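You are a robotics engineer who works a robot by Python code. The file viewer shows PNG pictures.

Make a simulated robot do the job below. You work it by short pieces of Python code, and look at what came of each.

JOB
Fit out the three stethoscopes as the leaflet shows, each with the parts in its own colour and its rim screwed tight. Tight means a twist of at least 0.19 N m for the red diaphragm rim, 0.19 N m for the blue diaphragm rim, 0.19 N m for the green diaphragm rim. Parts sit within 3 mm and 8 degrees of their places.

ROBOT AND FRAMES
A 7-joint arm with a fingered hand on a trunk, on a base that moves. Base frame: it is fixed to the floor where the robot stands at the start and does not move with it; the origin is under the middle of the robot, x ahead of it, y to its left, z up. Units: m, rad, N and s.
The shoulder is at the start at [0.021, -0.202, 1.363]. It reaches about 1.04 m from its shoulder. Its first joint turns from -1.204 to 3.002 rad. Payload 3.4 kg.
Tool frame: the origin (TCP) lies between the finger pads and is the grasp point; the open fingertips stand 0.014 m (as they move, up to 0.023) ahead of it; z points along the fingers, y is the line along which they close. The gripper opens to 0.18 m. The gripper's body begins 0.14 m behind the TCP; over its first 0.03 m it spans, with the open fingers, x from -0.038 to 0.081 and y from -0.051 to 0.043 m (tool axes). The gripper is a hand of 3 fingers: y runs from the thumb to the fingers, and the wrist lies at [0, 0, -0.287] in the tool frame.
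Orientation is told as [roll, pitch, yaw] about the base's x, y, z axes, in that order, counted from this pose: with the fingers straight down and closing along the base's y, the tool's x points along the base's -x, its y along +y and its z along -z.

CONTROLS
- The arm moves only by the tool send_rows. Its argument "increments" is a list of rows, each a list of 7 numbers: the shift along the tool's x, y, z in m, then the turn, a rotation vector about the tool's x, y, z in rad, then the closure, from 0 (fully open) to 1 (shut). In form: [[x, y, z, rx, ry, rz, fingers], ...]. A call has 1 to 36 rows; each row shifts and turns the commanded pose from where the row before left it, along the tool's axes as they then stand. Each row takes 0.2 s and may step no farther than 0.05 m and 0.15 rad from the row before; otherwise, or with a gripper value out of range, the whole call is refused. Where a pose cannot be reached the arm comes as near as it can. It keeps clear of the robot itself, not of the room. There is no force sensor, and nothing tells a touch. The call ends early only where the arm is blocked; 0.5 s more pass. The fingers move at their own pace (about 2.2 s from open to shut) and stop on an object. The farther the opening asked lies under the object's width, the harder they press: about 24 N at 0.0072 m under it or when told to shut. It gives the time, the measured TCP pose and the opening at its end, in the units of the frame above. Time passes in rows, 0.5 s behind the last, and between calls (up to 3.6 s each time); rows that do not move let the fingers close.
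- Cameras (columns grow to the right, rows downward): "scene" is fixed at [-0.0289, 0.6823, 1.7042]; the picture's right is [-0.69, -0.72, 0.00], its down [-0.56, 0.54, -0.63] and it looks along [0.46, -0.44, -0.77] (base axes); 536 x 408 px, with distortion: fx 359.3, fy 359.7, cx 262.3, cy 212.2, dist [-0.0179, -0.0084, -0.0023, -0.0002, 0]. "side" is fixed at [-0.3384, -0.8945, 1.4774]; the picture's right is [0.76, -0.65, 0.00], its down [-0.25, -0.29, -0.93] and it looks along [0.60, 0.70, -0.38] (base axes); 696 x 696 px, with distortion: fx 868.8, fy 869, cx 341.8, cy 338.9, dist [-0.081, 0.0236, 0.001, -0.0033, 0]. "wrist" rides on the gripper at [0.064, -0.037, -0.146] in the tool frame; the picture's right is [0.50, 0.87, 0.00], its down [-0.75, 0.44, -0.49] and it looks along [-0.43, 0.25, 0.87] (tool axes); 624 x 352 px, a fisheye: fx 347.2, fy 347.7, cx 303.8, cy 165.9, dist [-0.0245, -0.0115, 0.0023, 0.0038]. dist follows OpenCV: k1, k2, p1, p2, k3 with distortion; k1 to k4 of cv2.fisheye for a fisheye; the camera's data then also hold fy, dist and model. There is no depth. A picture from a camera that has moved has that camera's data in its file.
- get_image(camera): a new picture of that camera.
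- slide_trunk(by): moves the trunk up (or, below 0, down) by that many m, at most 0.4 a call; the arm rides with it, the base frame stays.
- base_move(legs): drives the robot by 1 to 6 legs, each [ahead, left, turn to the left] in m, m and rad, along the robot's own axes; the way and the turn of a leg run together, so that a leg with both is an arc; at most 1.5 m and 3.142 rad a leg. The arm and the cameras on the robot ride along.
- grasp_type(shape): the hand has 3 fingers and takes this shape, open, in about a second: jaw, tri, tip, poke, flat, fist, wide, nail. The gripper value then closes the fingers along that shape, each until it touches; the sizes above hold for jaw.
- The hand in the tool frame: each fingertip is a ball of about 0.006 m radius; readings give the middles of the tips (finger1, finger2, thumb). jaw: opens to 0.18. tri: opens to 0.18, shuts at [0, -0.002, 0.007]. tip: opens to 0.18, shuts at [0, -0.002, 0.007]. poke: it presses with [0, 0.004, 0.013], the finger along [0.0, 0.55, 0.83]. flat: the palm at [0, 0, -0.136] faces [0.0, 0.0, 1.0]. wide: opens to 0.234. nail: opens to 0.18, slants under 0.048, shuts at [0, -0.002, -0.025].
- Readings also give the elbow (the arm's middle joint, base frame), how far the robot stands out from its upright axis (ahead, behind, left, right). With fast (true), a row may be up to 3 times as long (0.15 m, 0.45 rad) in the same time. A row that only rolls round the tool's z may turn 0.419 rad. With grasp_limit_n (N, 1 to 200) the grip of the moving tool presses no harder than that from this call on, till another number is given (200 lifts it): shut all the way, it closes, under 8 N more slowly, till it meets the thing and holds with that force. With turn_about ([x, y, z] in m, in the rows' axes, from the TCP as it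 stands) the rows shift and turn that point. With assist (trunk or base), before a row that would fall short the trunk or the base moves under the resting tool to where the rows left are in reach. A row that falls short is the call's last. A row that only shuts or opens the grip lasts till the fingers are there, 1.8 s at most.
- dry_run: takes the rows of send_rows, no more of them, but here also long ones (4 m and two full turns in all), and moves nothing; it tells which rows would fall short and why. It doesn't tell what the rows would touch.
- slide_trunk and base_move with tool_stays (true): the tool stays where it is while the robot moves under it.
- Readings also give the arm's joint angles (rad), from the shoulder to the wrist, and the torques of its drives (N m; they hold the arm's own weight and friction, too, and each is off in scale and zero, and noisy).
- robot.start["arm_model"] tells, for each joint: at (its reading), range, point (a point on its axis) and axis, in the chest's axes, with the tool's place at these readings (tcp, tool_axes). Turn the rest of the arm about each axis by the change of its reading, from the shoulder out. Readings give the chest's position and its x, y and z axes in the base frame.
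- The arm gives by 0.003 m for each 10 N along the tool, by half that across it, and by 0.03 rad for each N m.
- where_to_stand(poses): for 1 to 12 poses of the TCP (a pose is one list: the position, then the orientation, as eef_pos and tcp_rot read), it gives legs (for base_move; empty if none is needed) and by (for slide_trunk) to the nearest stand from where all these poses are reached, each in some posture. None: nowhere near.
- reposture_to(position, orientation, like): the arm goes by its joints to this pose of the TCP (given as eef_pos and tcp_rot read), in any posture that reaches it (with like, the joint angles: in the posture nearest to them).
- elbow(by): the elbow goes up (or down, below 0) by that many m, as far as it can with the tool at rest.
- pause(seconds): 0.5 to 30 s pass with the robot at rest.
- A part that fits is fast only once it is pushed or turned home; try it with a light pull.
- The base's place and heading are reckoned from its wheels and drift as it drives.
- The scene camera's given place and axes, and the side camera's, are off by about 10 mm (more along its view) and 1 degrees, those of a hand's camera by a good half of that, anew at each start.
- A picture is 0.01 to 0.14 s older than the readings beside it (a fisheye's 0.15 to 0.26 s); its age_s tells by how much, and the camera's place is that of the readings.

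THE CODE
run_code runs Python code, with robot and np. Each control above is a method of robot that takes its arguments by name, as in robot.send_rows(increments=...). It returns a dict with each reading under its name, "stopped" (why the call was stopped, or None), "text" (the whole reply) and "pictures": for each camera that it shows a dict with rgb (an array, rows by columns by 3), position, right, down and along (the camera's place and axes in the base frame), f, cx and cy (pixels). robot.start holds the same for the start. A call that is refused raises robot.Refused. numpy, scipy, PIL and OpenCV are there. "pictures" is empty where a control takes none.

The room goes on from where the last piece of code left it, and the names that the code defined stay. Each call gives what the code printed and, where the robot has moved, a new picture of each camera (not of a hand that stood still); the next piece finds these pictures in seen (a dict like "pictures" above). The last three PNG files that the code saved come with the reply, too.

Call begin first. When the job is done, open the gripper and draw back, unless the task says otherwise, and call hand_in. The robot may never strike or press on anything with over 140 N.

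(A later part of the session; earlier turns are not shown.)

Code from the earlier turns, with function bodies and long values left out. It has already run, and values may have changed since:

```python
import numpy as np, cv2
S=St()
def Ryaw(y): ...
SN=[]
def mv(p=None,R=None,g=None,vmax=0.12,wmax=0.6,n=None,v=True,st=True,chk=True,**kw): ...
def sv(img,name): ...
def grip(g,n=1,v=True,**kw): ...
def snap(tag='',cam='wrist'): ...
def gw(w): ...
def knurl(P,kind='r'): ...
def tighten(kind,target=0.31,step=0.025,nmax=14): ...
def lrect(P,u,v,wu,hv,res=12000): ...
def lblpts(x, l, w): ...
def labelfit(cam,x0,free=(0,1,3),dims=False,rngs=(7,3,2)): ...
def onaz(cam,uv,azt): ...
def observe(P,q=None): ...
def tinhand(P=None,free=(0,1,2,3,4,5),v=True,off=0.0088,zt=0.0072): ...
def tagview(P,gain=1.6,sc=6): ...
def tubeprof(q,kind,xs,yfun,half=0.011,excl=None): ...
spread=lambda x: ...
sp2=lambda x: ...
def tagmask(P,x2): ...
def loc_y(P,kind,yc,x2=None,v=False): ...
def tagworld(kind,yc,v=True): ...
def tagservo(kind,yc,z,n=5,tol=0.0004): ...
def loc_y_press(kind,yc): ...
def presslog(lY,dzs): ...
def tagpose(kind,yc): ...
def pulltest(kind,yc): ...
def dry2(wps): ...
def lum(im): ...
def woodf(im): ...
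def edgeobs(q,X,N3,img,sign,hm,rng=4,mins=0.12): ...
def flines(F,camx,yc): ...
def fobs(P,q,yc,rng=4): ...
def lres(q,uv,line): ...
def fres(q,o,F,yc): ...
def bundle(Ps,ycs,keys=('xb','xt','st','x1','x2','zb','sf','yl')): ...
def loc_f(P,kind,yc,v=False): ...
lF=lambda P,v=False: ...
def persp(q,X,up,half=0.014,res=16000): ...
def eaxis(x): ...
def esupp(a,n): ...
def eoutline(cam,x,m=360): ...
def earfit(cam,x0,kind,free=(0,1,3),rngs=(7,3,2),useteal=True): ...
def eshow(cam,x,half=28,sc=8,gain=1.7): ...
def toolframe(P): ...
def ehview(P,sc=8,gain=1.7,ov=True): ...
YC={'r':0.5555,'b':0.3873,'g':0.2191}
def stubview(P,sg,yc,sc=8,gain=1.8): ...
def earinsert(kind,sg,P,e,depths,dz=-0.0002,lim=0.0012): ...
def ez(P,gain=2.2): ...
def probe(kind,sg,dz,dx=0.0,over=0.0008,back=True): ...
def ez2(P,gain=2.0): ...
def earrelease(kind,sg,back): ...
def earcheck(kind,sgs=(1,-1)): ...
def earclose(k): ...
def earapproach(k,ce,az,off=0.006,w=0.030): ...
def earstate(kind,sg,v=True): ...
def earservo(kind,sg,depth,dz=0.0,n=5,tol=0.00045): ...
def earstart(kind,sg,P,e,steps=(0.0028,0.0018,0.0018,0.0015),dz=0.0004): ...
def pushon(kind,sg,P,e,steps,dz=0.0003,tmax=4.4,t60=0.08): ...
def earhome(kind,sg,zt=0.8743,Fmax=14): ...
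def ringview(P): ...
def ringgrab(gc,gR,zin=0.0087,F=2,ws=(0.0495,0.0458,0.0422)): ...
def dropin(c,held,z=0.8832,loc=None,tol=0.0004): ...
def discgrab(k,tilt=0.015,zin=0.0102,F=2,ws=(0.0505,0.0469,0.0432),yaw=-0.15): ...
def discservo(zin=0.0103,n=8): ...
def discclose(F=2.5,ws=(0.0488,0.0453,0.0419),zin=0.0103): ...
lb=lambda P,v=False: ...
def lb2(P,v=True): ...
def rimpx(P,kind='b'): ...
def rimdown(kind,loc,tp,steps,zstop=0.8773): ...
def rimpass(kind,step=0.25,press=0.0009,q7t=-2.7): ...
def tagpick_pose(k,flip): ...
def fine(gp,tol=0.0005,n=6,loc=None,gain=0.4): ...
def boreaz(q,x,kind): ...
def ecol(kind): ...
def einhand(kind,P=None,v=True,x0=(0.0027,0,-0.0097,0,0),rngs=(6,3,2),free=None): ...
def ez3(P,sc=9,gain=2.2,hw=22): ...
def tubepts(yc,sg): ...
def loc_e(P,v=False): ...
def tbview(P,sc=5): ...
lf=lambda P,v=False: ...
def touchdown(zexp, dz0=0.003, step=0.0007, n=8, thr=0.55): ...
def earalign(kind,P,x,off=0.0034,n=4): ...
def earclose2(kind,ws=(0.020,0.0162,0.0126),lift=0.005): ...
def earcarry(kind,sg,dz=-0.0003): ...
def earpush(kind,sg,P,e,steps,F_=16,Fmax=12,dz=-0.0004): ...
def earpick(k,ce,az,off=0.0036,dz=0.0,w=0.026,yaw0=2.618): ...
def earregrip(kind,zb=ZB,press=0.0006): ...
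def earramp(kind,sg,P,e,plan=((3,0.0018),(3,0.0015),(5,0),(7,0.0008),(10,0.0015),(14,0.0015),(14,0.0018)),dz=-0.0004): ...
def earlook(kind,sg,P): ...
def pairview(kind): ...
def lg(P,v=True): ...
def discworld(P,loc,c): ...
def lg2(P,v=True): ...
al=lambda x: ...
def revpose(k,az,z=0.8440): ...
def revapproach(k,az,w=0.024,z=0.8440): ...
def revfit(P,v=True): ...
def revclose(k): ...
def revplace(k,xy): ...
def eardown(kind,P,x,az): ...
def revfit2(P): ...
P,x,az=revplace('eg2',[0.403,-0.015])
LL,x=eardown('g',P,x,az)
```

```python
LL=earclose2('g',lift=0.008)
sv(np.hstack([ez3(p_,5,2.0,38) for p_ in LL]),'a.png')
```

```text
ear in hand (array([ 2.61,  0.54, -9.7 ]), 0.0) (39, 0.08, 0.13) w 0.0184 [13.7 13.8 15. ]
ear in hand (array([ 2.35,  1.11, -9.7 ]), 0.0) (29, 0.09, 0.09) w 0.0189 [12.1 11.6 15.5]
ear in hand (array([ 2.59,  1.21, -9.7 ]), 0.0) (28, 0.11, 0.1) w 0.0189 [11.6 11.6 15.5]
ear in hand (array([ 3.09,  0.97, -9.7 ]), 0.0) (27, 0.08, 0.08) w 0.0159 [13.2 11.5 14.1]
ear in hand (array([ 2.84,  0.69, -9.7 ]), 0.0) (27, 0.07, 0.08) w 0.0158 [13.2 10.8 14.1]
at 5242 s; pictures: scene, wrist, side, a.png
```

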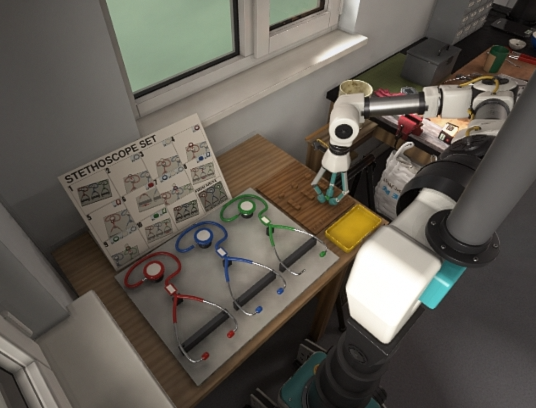

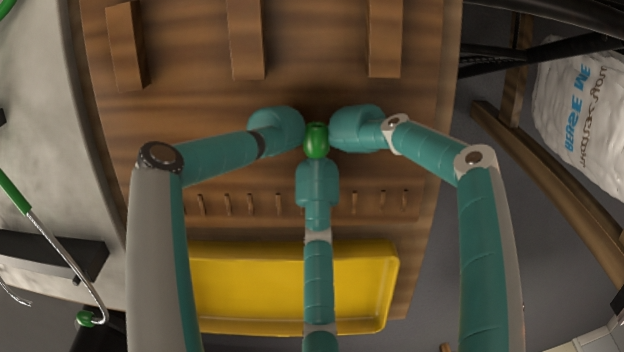

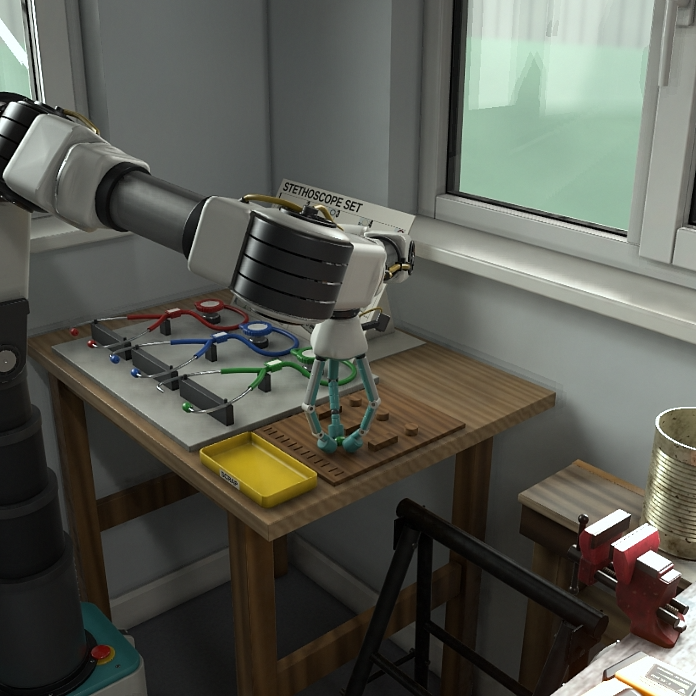

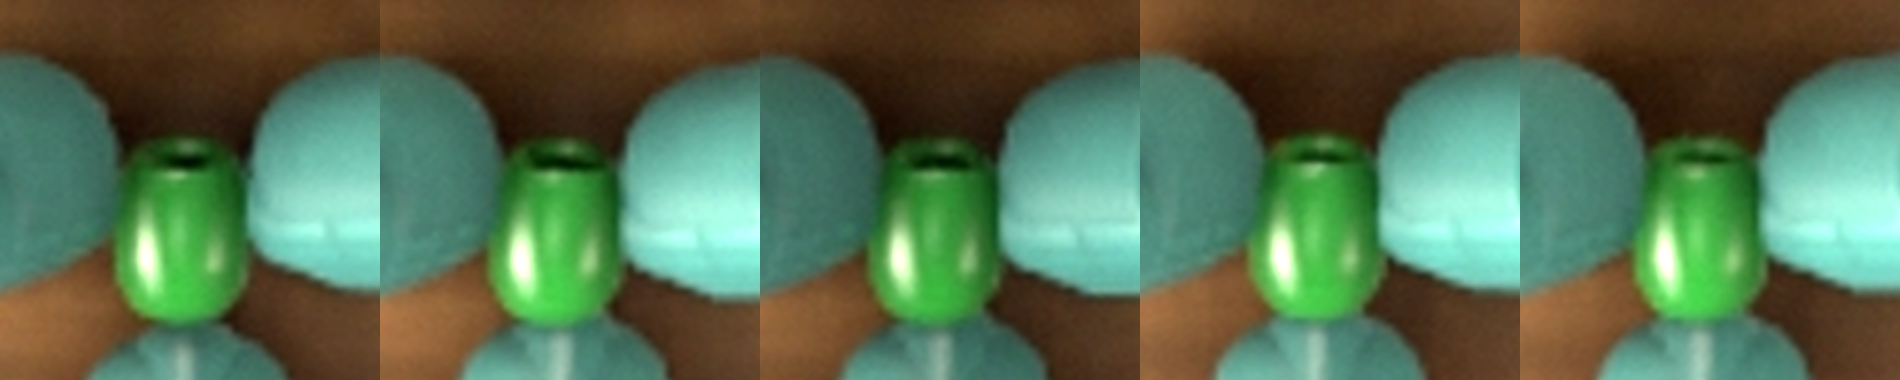

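```python
S.r=robot.pause(seconds=5);Pa=einhand('g',x0=(0.003,0,-0.0097,0,0))[0]
ids=[i for i,p_ in enumerate(SN) if 1098<i<1128]
for i in ids:
    l=SN[i]['last'];print(i,round(l['t']),l['eef_pos'],l['gripper_width'],np.round(np.linalg.norm(np.array(l['fingertips'])[:,:2],axis=1)*1000,1))
sv(ez3(Pa,8,2.0,30),'a.png')
```

```text
ear in hand (array([ 2.67,  0.34, -9.7 ]), 0.0) (27, 0.08, 0.08) w 0.0156 [13.  11.6 14.1]
1099 4913 [0.3994, 0.0486, 0.8435] 0.027 [19.6 19.6 20.7]
1100 4935 [0.4017, 0.0486, 0.8429] 0.0281 [19.9 19.6 20.7]
1101 4938 [0.4011, 0.0486, 0.8424] 0.0196 [14.2 12.9 15.9]
1102 4939 [0.4003, 0.0492, 0.8423] 0.0184 [12.9 12.  13.8]
1103 4940 [0.4003, 0.0492, 0.8423] 0.0184 [12.9 12.  13.8]
1104 4943 [0.4005, 0.05, 0.8486] 0.0182 [12.9 12.  13.8]
1105 4946 [0.4005, 0.05, 0.8486] 0.0182 [12.9 12.  13.8]
1106 4950 [0.4018, 0.0492, 0.9016] 0.0178 [12.3 11.4 13.7]
1107 4956 [0.3315, 0.2014, 0.9058] 0.018 [13.  11.4 13.9]
1108 4963 [0.2621, 0.1994, 0.8926] 0.0172 [12.9 12.3 13.9]
1109 4968 [0.2628, 0.1996, 0.8776] 0.0162 [12.9 11.7 14.4]
1110 4970 [0.2615, 0.1964, 0.876] 0.018 [11.9 12.  13.7]
1111 4973 [0.2611, 0.1991, 0.8755] 0.0186 [12.8 11.  13.7]
1112 4973 [0.2611, 0.1991, 0.8755] 0.0186 [12.8 11.  13.7]
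1113 4975 [0.2603, 0.198, 0.8752] 0.0186 [12.8 11.3 13.7]
1114 4977 [0.2614, 0.1968, 0.8752] 0.0186 [12.9 11.  13.7]
1115 4982 [0.2609, 0.1945, 0.8756] 0.018 [11.4 10.6 13.7]
1116 4984 [0.2602, 0.1926, 0.8763] 0.0173 [12.5 10.6 13.3]
1117 4990 [0.2603, 0.1919, 0.8766] 0.0172 [12.5 11.4 14.6]
1118 4994 [0.2608, 0.1913, 0.8775] 0.018 [12.3 12.9 14.6]
1119 4997 [0.2606, 0.1902, 0.8754] 0.0181 [12.3 12.9 13.8]
1120 5000 [0.2609, 0.1885, 0.8761] 0.0175 [12.2 14.2 13.8]
1121 5002 [0.2608, 0.1887, 0.8762] 0.0168 [11.1 12.6 13.8]
1122 5006 [0.2608, 0.1884, 0.8764] 0.0168 [12.  12.6 13. ]
1123 5010 [0.2611, 0.1872, 0.8763] 0.0168 [10.8 11.8 12.3]
1124 5015 [0.2612, 0.1863, 0.8747] 0.0171 [10.9 11.4 12.3]
1125 5018 [0.2603, 0.1829, 0.8756] 0.0168 [10.9 11.4 12.3]
1126 5024 [0.2605, 0.1827, 0.8753] 0.0178 [10.9 11.  11. ]
1127 5028 [0.2607, 0.1826, 0.8762] 0.0179 [10.4 11.  11. ]
at 5247 s; pictures: scene, wrist, side, a.png
```

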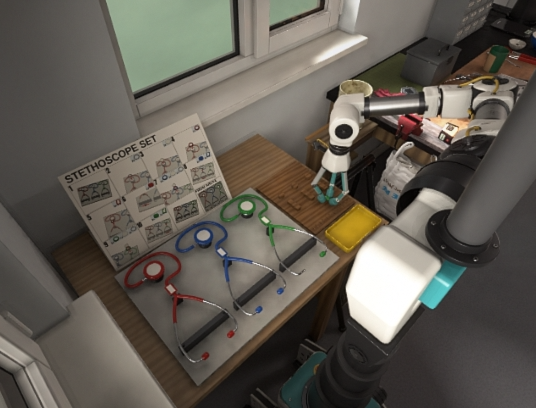

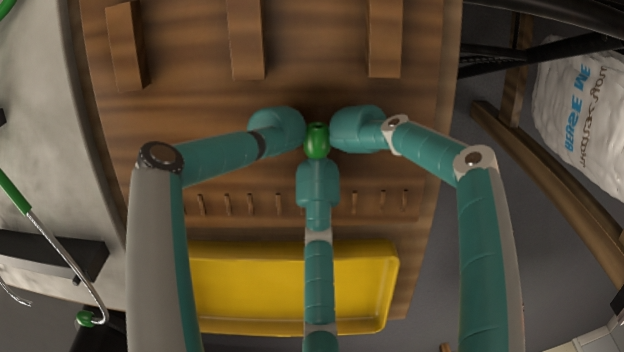

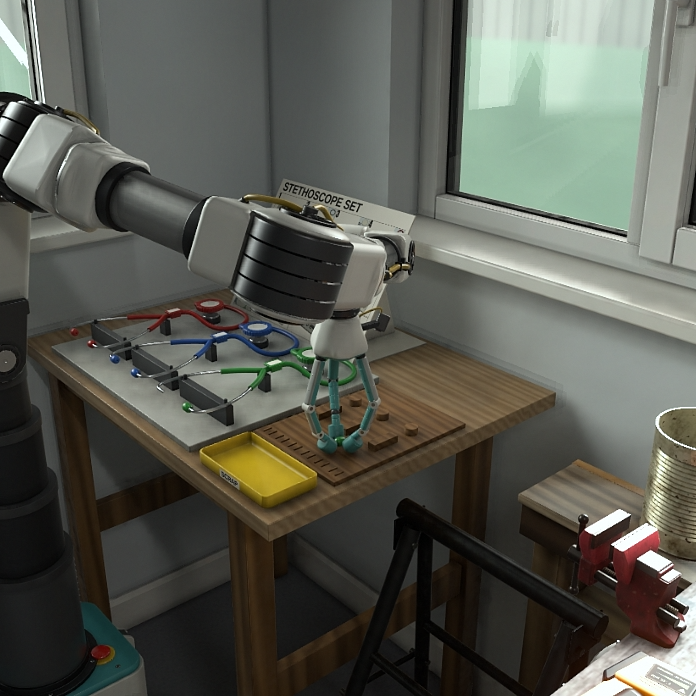

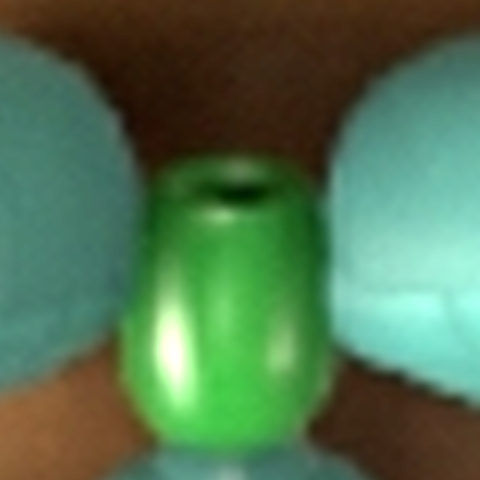

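```python
p0=S.p.copy()
mv(p0+[-0.006,0.012,0.001],vmax=0.05,v=False);mv(p0+[0,0,0.001],vmax=0.05,v=False)
Pb=einhand('g',x0=(0.003,0,-0.0097,0,0))[0]
sv(np.hstack([ez3(p_,7,2.0,26) for p_ in (SN[1103],SN[1105],SN[1107],Pa,Pb)]),'a.png')
```

```text
ear in hand (array([ 2.6 ,  0.48, -9.7 ]), 0.0) (28, 0.06, 0.06) w 0.0155 [12.2 10.5 14.1]
at 5255 s; pictures: scene, wrist, side, a.png
```

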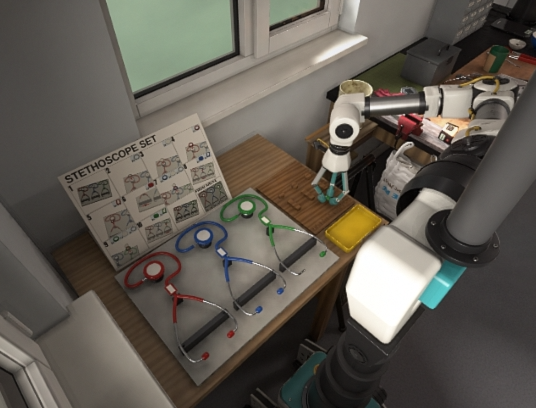

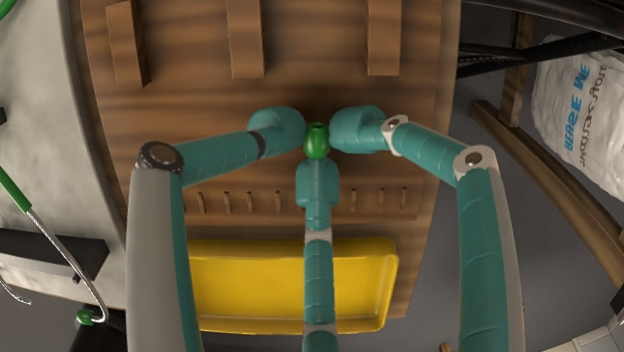

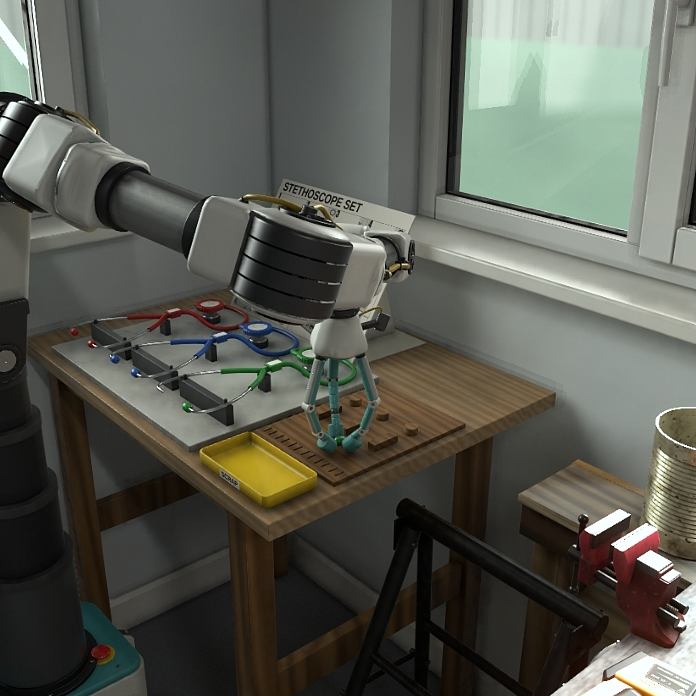

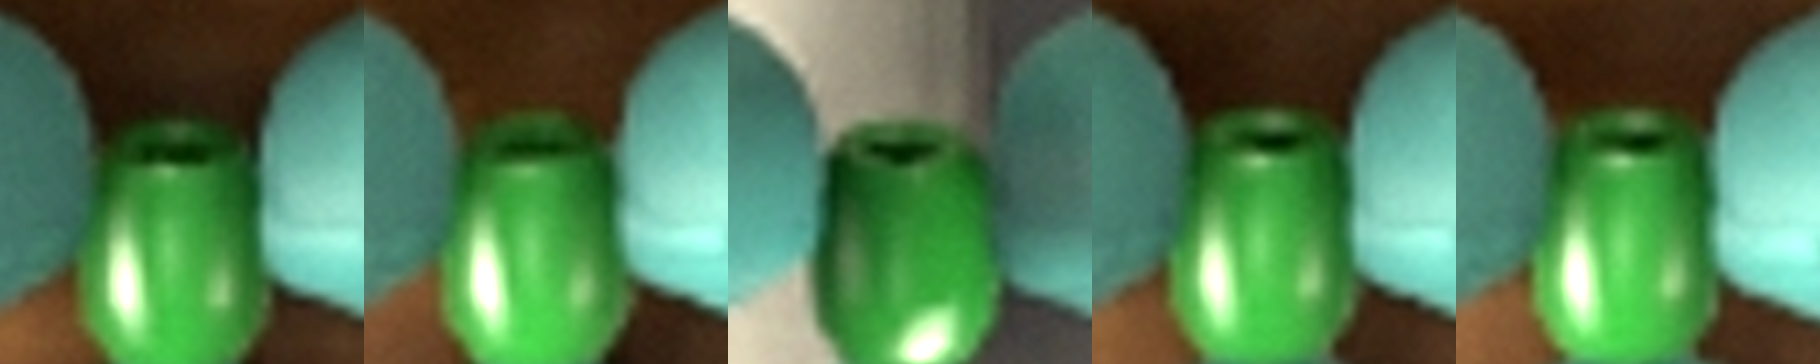

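```python
XB=0
LL,P,e=earcarry('g',1)
sv(np.hstack([ez3(p_,5,2.0,36) for p_ in LL]),'a.png')
sv(stubview(P,1,YC['g']),'b.png')
```

```text
ear in hand (array([ 2.36,  0.72, -9.7 ]), 0.0) (28, -0.39, 0.13) w 0.0155 [12.2 10.5 14.1]
ear in hand (array([ 3.19,  0.44, -9.7 ]), 0.0) (27, -0.61, 0.15) w 0.0155 [12.2 10.5 14.1]
 tcp [0.2632 0.2383 0.8914] hand [2.9 0.4] 0.0 | bore dx,depth,dz [ 0.6  -5.19 16.29] w 0.0155 tq [14.63, 1.86, 7.34, 2.97, 0.67, 0.08, 0.03]
 tcp [0.2619 0.2394 0.8763] hand [2.9 0.4] 0.0 | bore dx,depth,dz [-0.62 -4.07  1.2 ] w 0.0156 tq [14.38, 1.97, 7.21, 3.44, 0.67, 0.06, 0.07]
 tcp [0.2618 0.238  0.8754] hand [2.9 0.4] 0.0 | bore dx,depth,dz [-0.74 -5.5   0.36] w 0.0156 tq [14.53, 2.14, 7.01, 3.47, 0.68, 0.08, 0.04]
 tcp [0.2627 0.2416 0.8746] hand [2.8 0.5] 0.0 | bore dx,depth,dz [ 0.14 -2.04 -0.53] w 0.0156 tq [14.4, 1.98, 7.28, 3.2, 0.64, 0.05, -0.01]
 tcp [0.263  0.2412 0.8748] hand [2.8 0.4] 0.0 | bore dx,depth,dz [ 0.41 -2.48 -0.34] w 0.0156 tq [14.25, 2.05, 7.02, 3.42, 0.66, 0.06, 0.01]
at 5287 s; pictures: scene, wrist, side, a.png, b.png
```

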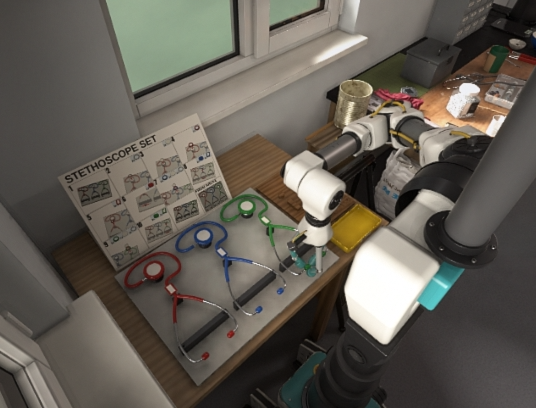

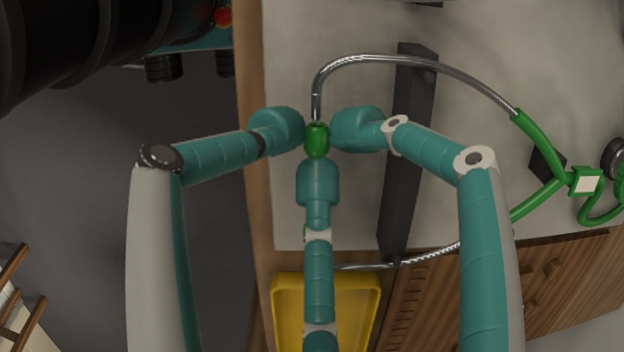

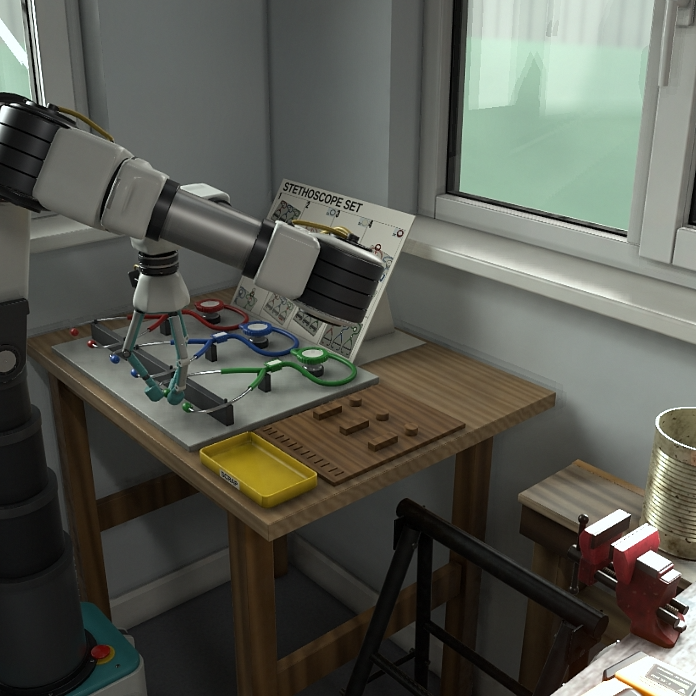

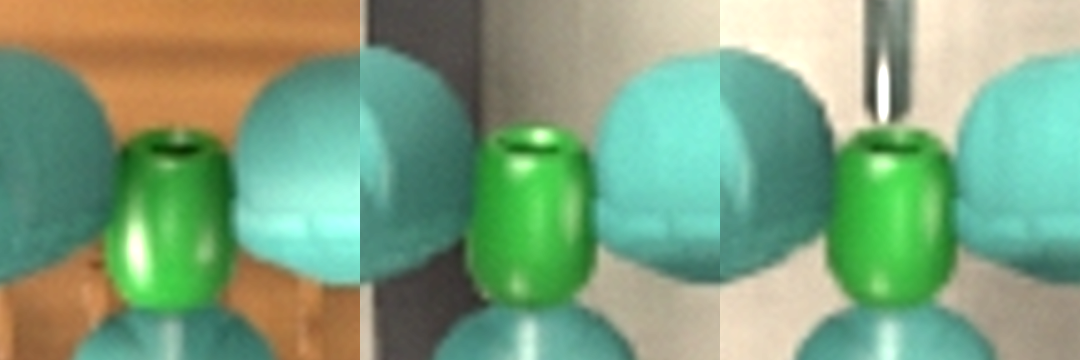

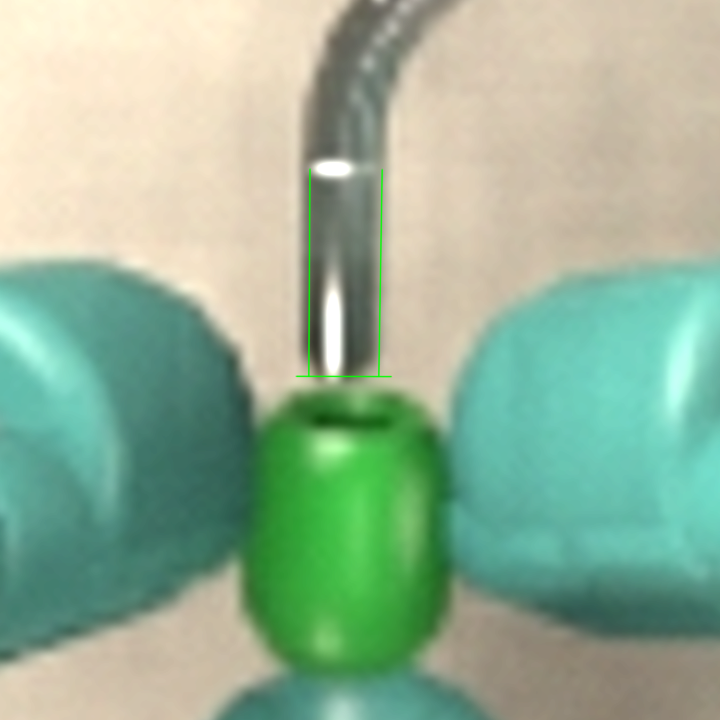

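```python
XB=-0.0002;e=e+np.array([0.0002,0,0])
LL,P,e=earstart('g',1,P,e,steps=(0.0018,0.0016,0.0016,0.0016,0.0015),dz=-0.0001)
sv(np.hstack([ez3(p_,5,2.0,34) for p_ in LL]),'a.png')
```

```text
tcp [0.2627 0.2421 0.8751] hand [2.7 0.4] 0.0 | bore dx,depth,dz [ 0.3  -1.65  0.01] w 0.0156 tq [14.76, 2.42, 6.97, 3.51, 0.7, 0.05, 0.01]
 tcp [0.2622 0.243  0.8752] hand [2.5 0.5] 0.0 | bore dx,depth,dz [-0.19 -0.92  0.06] w 0.0156 tq [14.55, 1.14, 7.38, 3.36, 0.72, -0.19, 0.01]
 tcp [0.2619 0.2446 0.8751] hand [1.9 0.3] 0.0 | bore dx,depth,dz [-0.38  0.13 -0.04] w 0.0157 tq [14.48, 1.47, 7.05, 3.8, 0.73, -0.35, -0.01]
 tcp [0.2622 0.2462 0.875 ] hand [1.7 0.3] 0.0 | bore dx,depth,dz [-0.06  1.54 -0.06] w 0.0156 tq [14.78, 0.52, 7.72, 3.39, 0.54, -0.75, 0.03]
 tcp [0.2625 0.2466 0.8749] hand [1.3 0.9] 0.0 | bore dx,depth,dz [-0.4   1.5  -0.24] w 0.0173 tq [14.97, 0.23, 7.89, 3.57, 0.51, -0.9, 0.02]
at 5301 s; pictures: scene, wrist, side, a.png
```

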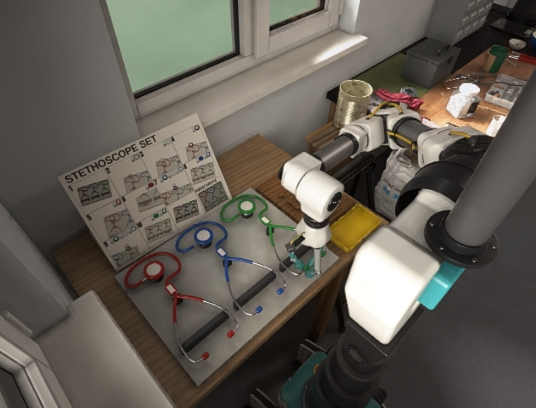

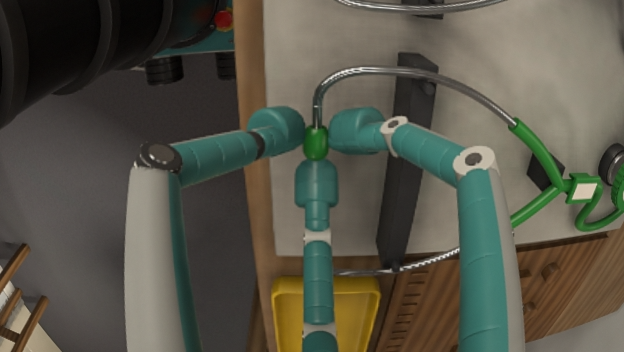

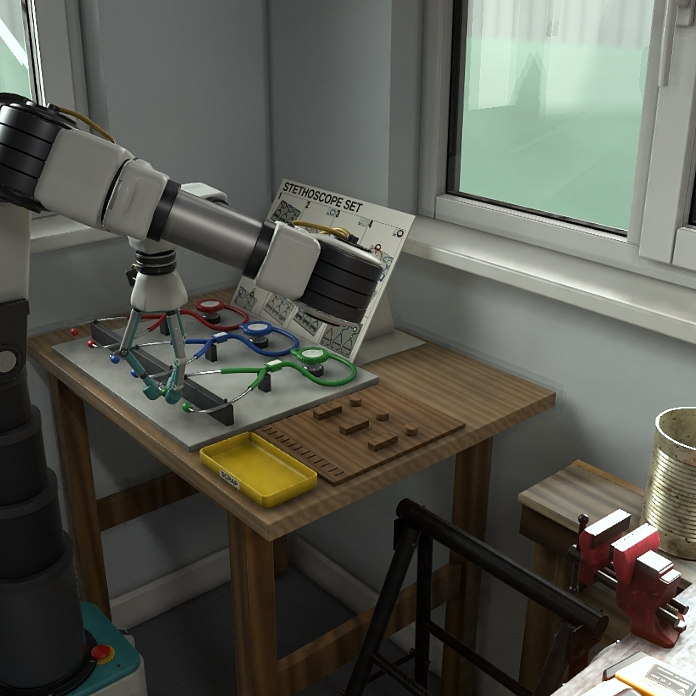

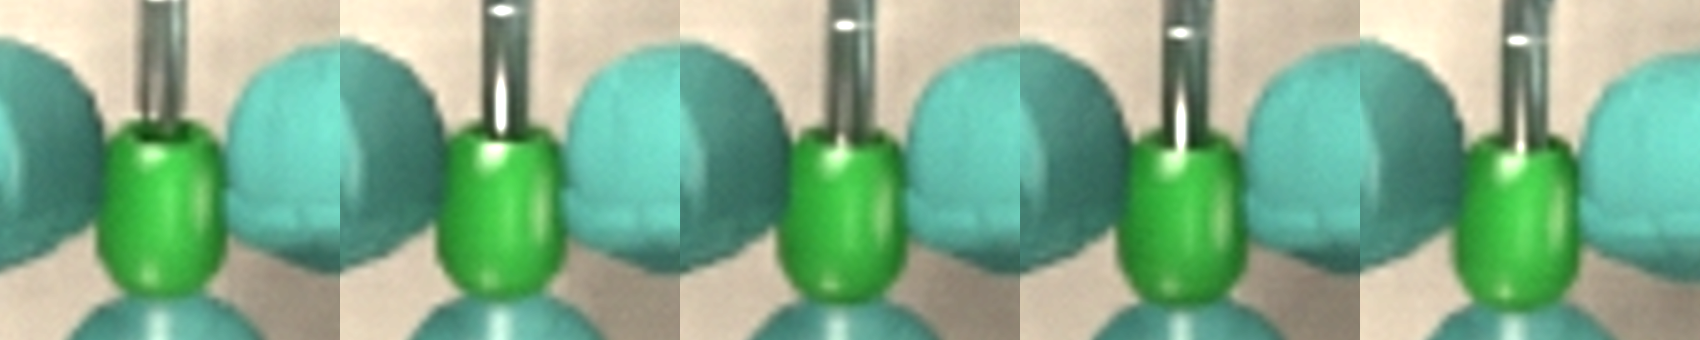

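```python
LL,P,e=earramp('g',1,P,e,plan=((3,0.0018),(3,0.0015),(5,0),(7,0.0008)))
sv(np.hstack([ez3(p_,5,2.0,34) for p_ in LL]),'a.png')
```

```text
tcp [0.2622 0.2487 0.8751] hand [0.9 0.6] dx,depth,dz [-0.3  3.2  0. ] F 4.6 r [11.8 11.8 14. ] w 0.0169
 tcp [0.2623 0.2498 0.8751] hand [0.  0.4] dx,depth,dz [0.  3.4 0. ] F 5.1 r [11.4 12.8 14. ] w 0.0171
 tcp [0.2622 0.2496 0.8751] hand [0.3 0.3] dx,depth,dz [-0.   3.5  0. ] F 5.5 r [11.4 11.5 12.7] w 0.0165
 tcp [0.2622 0.2496 0.8753] hand [0.5 0.1] dx,depth,dz [0.1 3.7 0.2] F 5.7 r [11.4 11.7 13.2] w 0.0168
at 5312 s; pictures: scene, wrist, side, a.png
```

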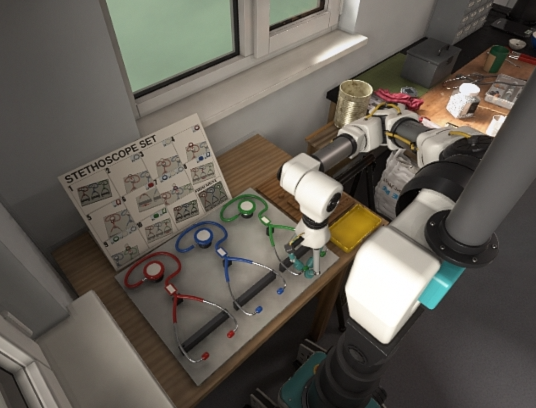

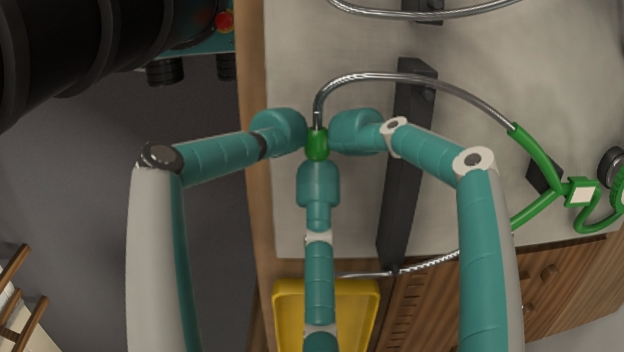

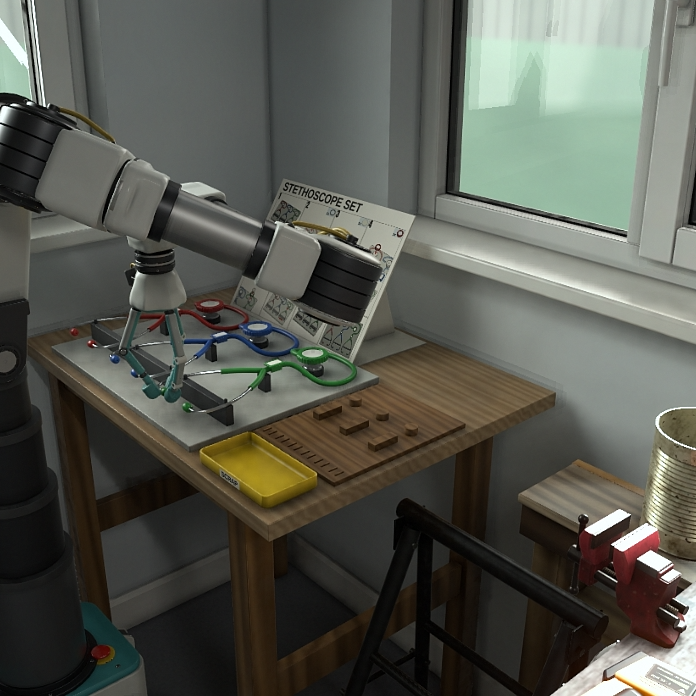

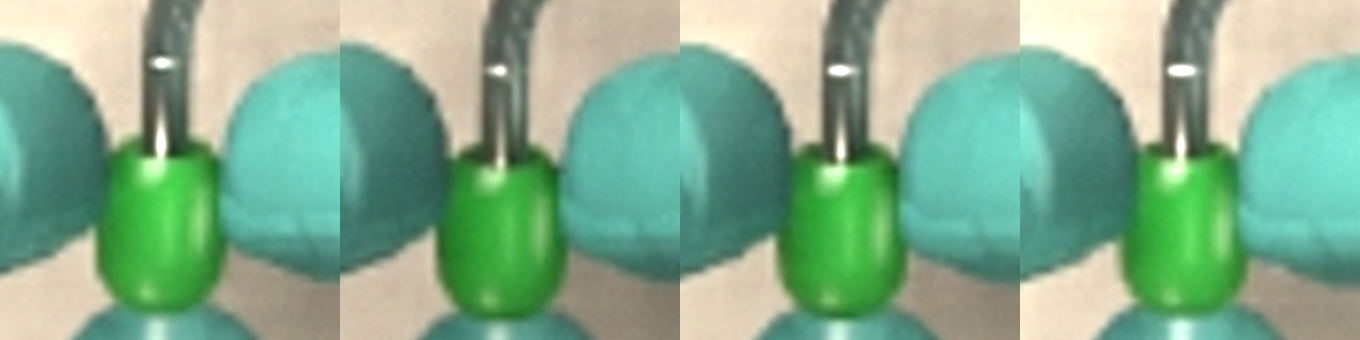

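```python
LL,P,e=earramp('g',1,P,e,plan=((10,0.0015),(14,0.0015),(14,0.0018)))
sv(np.hstack([ez3(p_,5,2.0,34) for p_ in LL]),'a.png')
```

```text
(old fit) 39
 tcp [0.2619 0.2508 0.8753] hand [0.5 0.1] dx,depth,dz [-0.1  4.9  0.2] F 7.8 r [11.8 11.4 12.1] w 0.0155
  (old fit) 41
 tcp [0.2621 0.2525 0.8752] hand [0.5 0.1] dx,depth,dz [0.1 6.6 0.1] F 7.7 r [ 9.2  9.7 12. ] w 0.0166
  (old fit) 42
 tcp [0.2622 0.2535 0.8748] hand [0.5 0.1] dx,depth,dz [ 0.2  7.6 -0.3] F 7.3 r [10.2  9.7 12. ] w 0.0175
at 5332 s; pictures: scene, wrist, side, a.png
```

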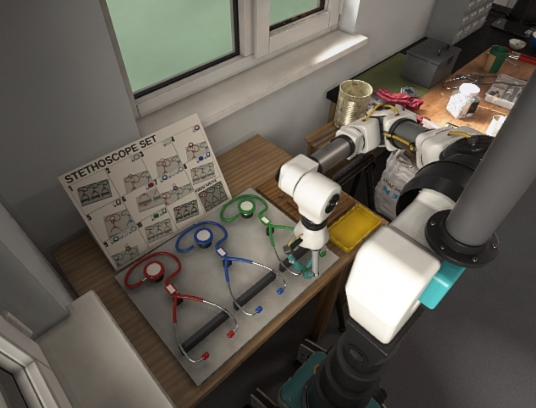

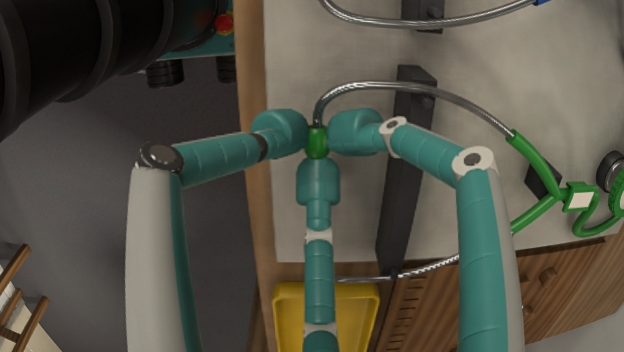

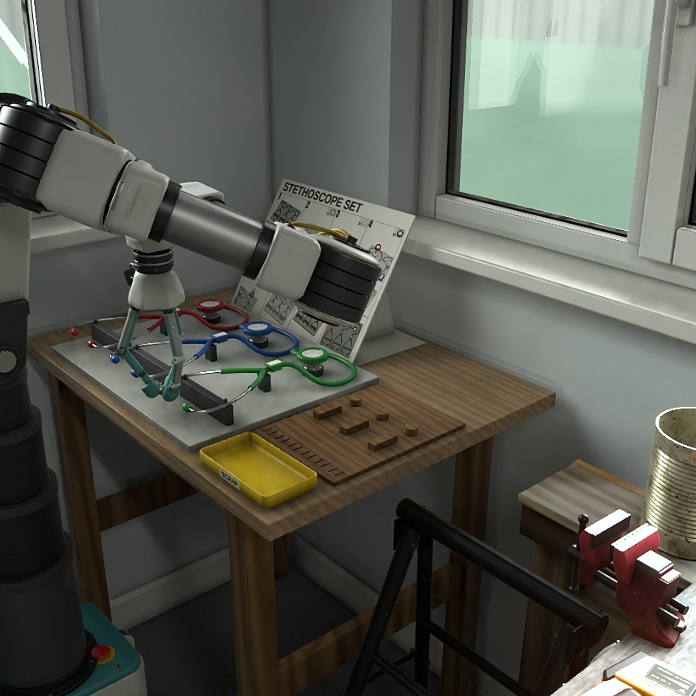

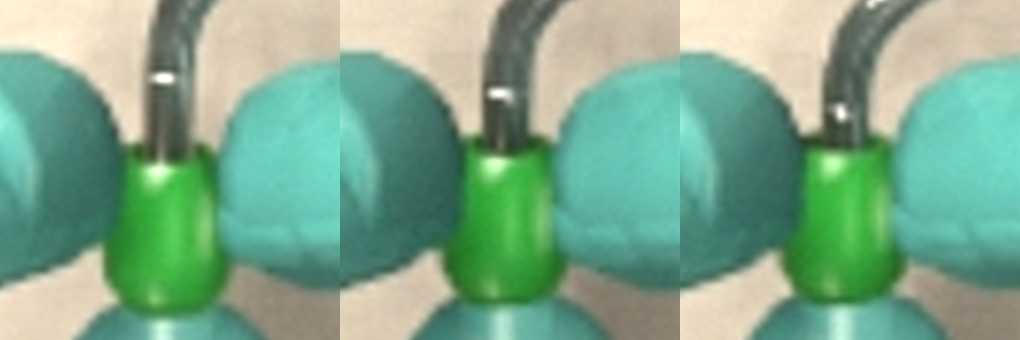

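```python
LL,P,e=earpush('g',1,P,e,[0.0018]*5)
sv(np.hstack([ez3(p_,5,2.0,34) for p_ in LL]),'a.png')
```

```text
(old fit) 40
 tcp [0.2622 0.2552 0.8751] hand [0.5 0.1] dx,depth,dz [0.2 9.2 0. ] F 9.5 r [ 9.9  9.7 12. ] w 0.017
  (old fit) 40
 tcp [0.2624 0.2558 0.8745] hand [0.5 0.1] dx,depth,dz [ 0.3  9.9 -0.6] F 12.0 r [ 9.6 10.6 12. ] w 0.0172
  (old fit) 39
 tcp [0.262  0.2576 0.8748] hand [0.5 0.1] dx,depth,dz [-0.1 11.7 -0.3] F 13.9 r [10.8 10.3 11.4] w 0.017
at 5344 s; pictures: scene, wrist, side, a.png
```

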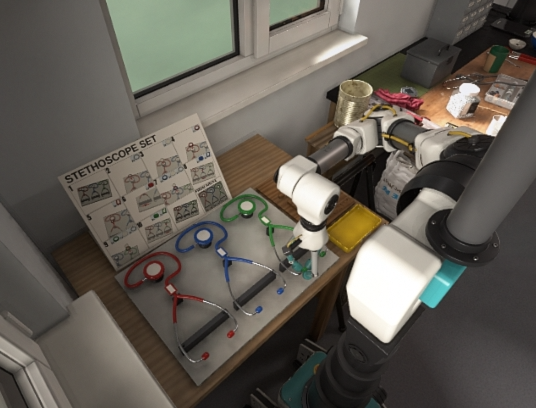

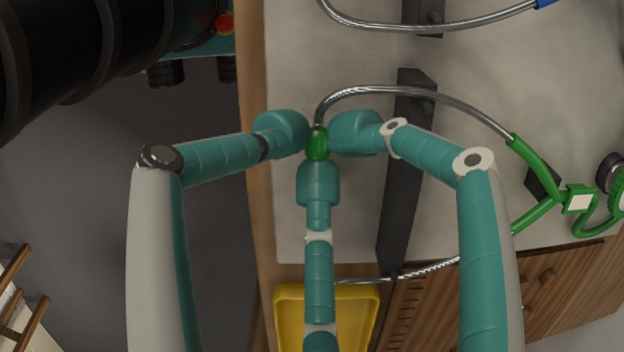

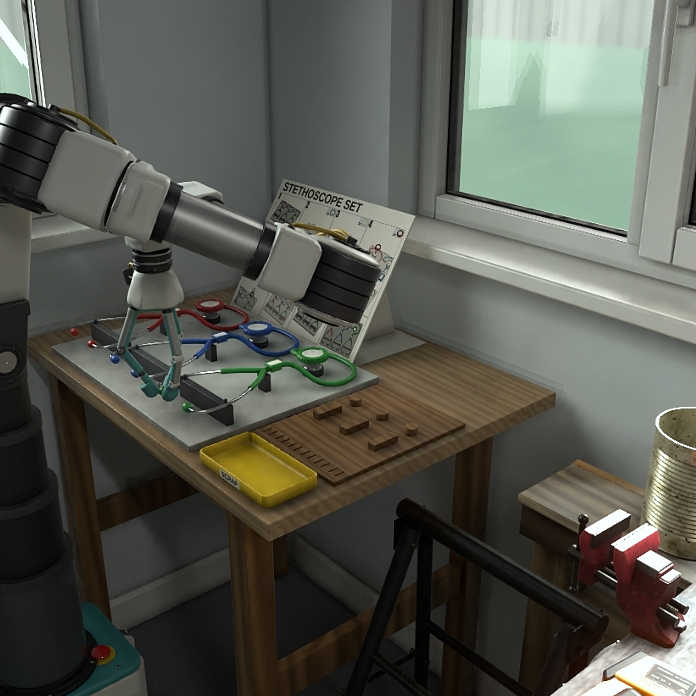

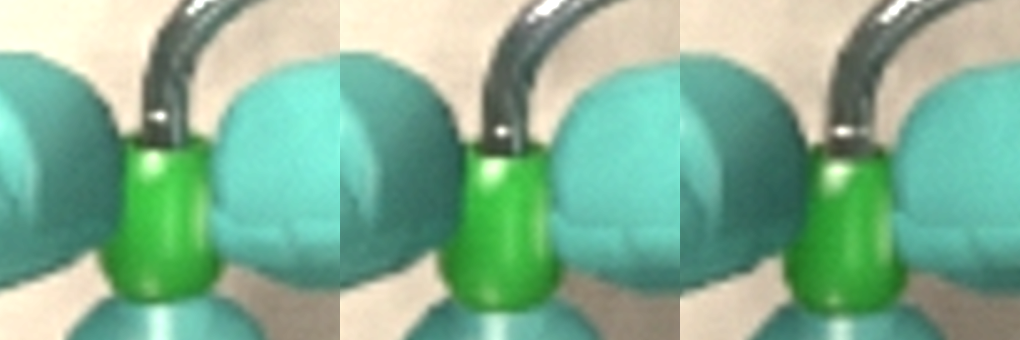

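```python
out=earrelease('g',1,0.0085)
mv([S.p[0],S.p[1],0.912],vmax=0.04,v=False)
o=pairview('g')
```

```text
tq [14.29, 1.41, 7.01, 3.3, 0.57, -0.47, 0.05]
g 0.8444444444444444 w 0.0282 [[0.0184, 0.0102, 0.007], [-0.0179, 0.0096, 0.0064], [-0.0004, -0.0202, 0.0068]]
1 dx -0.2  y from centre 37.8 mm, yaw err 0.013 (60, -0.87, 0.13)
g 1 [0.2611 0.2576 0.8654 1.5717 0.    ] (61, -0.82, 0.09)
g -1 [ 0.2612  0.1814  0.8654 -1.5627  0.    ] (64, -0.79, 0.15)
 half spacing mm 38.06
at 5371 s; pictures: scene, wrist, side, a.png
```

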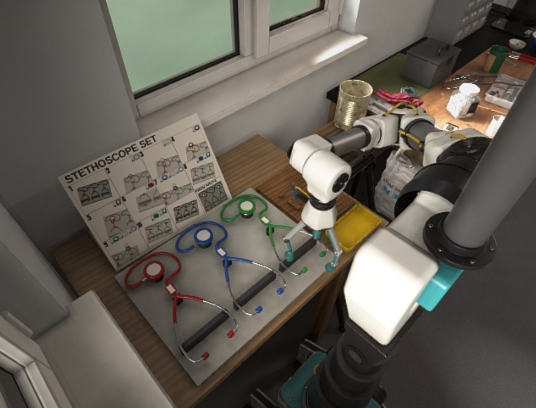

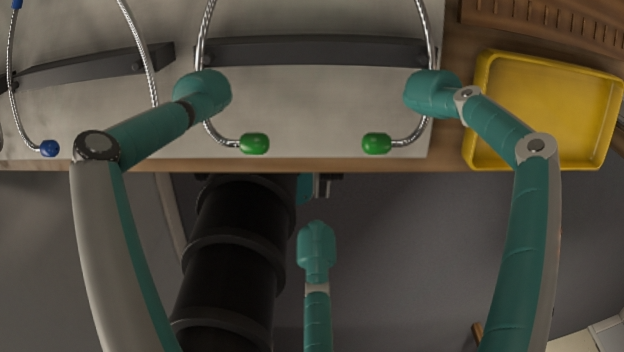

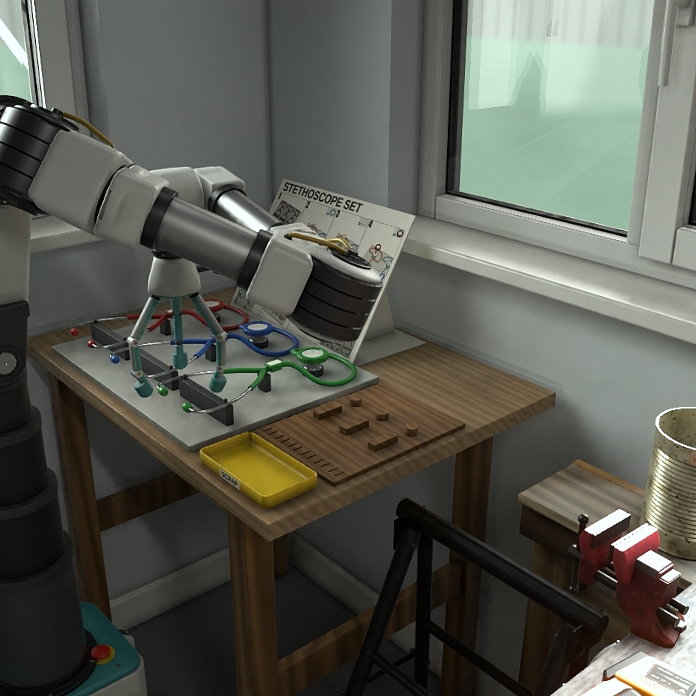

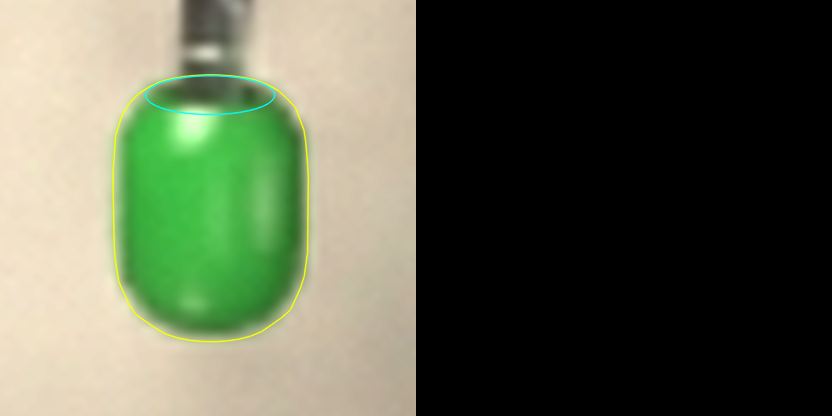

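```python
mv([S.p[0],S.p[1],0.96],vmax=0.06,v=False)
views=[]
for kind in ('g','b','r'):
    mv([0.45,YC[kind],0.97],Ryaw(2.618),g=0.0,vmax=0.12,v=False)
    S.r=robot.pause(seconds=1.0)
    Pv=snap('final'+kind);views.append(Pv)
    print(kind,S.r['eef_pos'],S.r['stopped'])
print(views[0].keys())
from PIL import Image
ims=[np.clip(np.array(Image.fromarray(v['rgb']).resize((1248,704),Image.LANCZOS))*1.3,0,255).astype(np.uint8) for v in views]
for im,nm in zip(ims,'abc'): sv(im,nm+'.png')
```

```text
g [0.4495, 0.2194, 0.971] None
b [0.4502, 0.3881, 0.9687] None
r [0.4504, 0.5576, 0.9703] None
dict_keys(['position', 'right', 'down', 'along', 'f', 'cx', 'cy', 'fy', 'dist', 'model', 'age_s', 'rgb', 'tag', 'last', 'cmd'])
at 5393 s; pictures: scene, wrist, side, a.png, b.png, c.png
```

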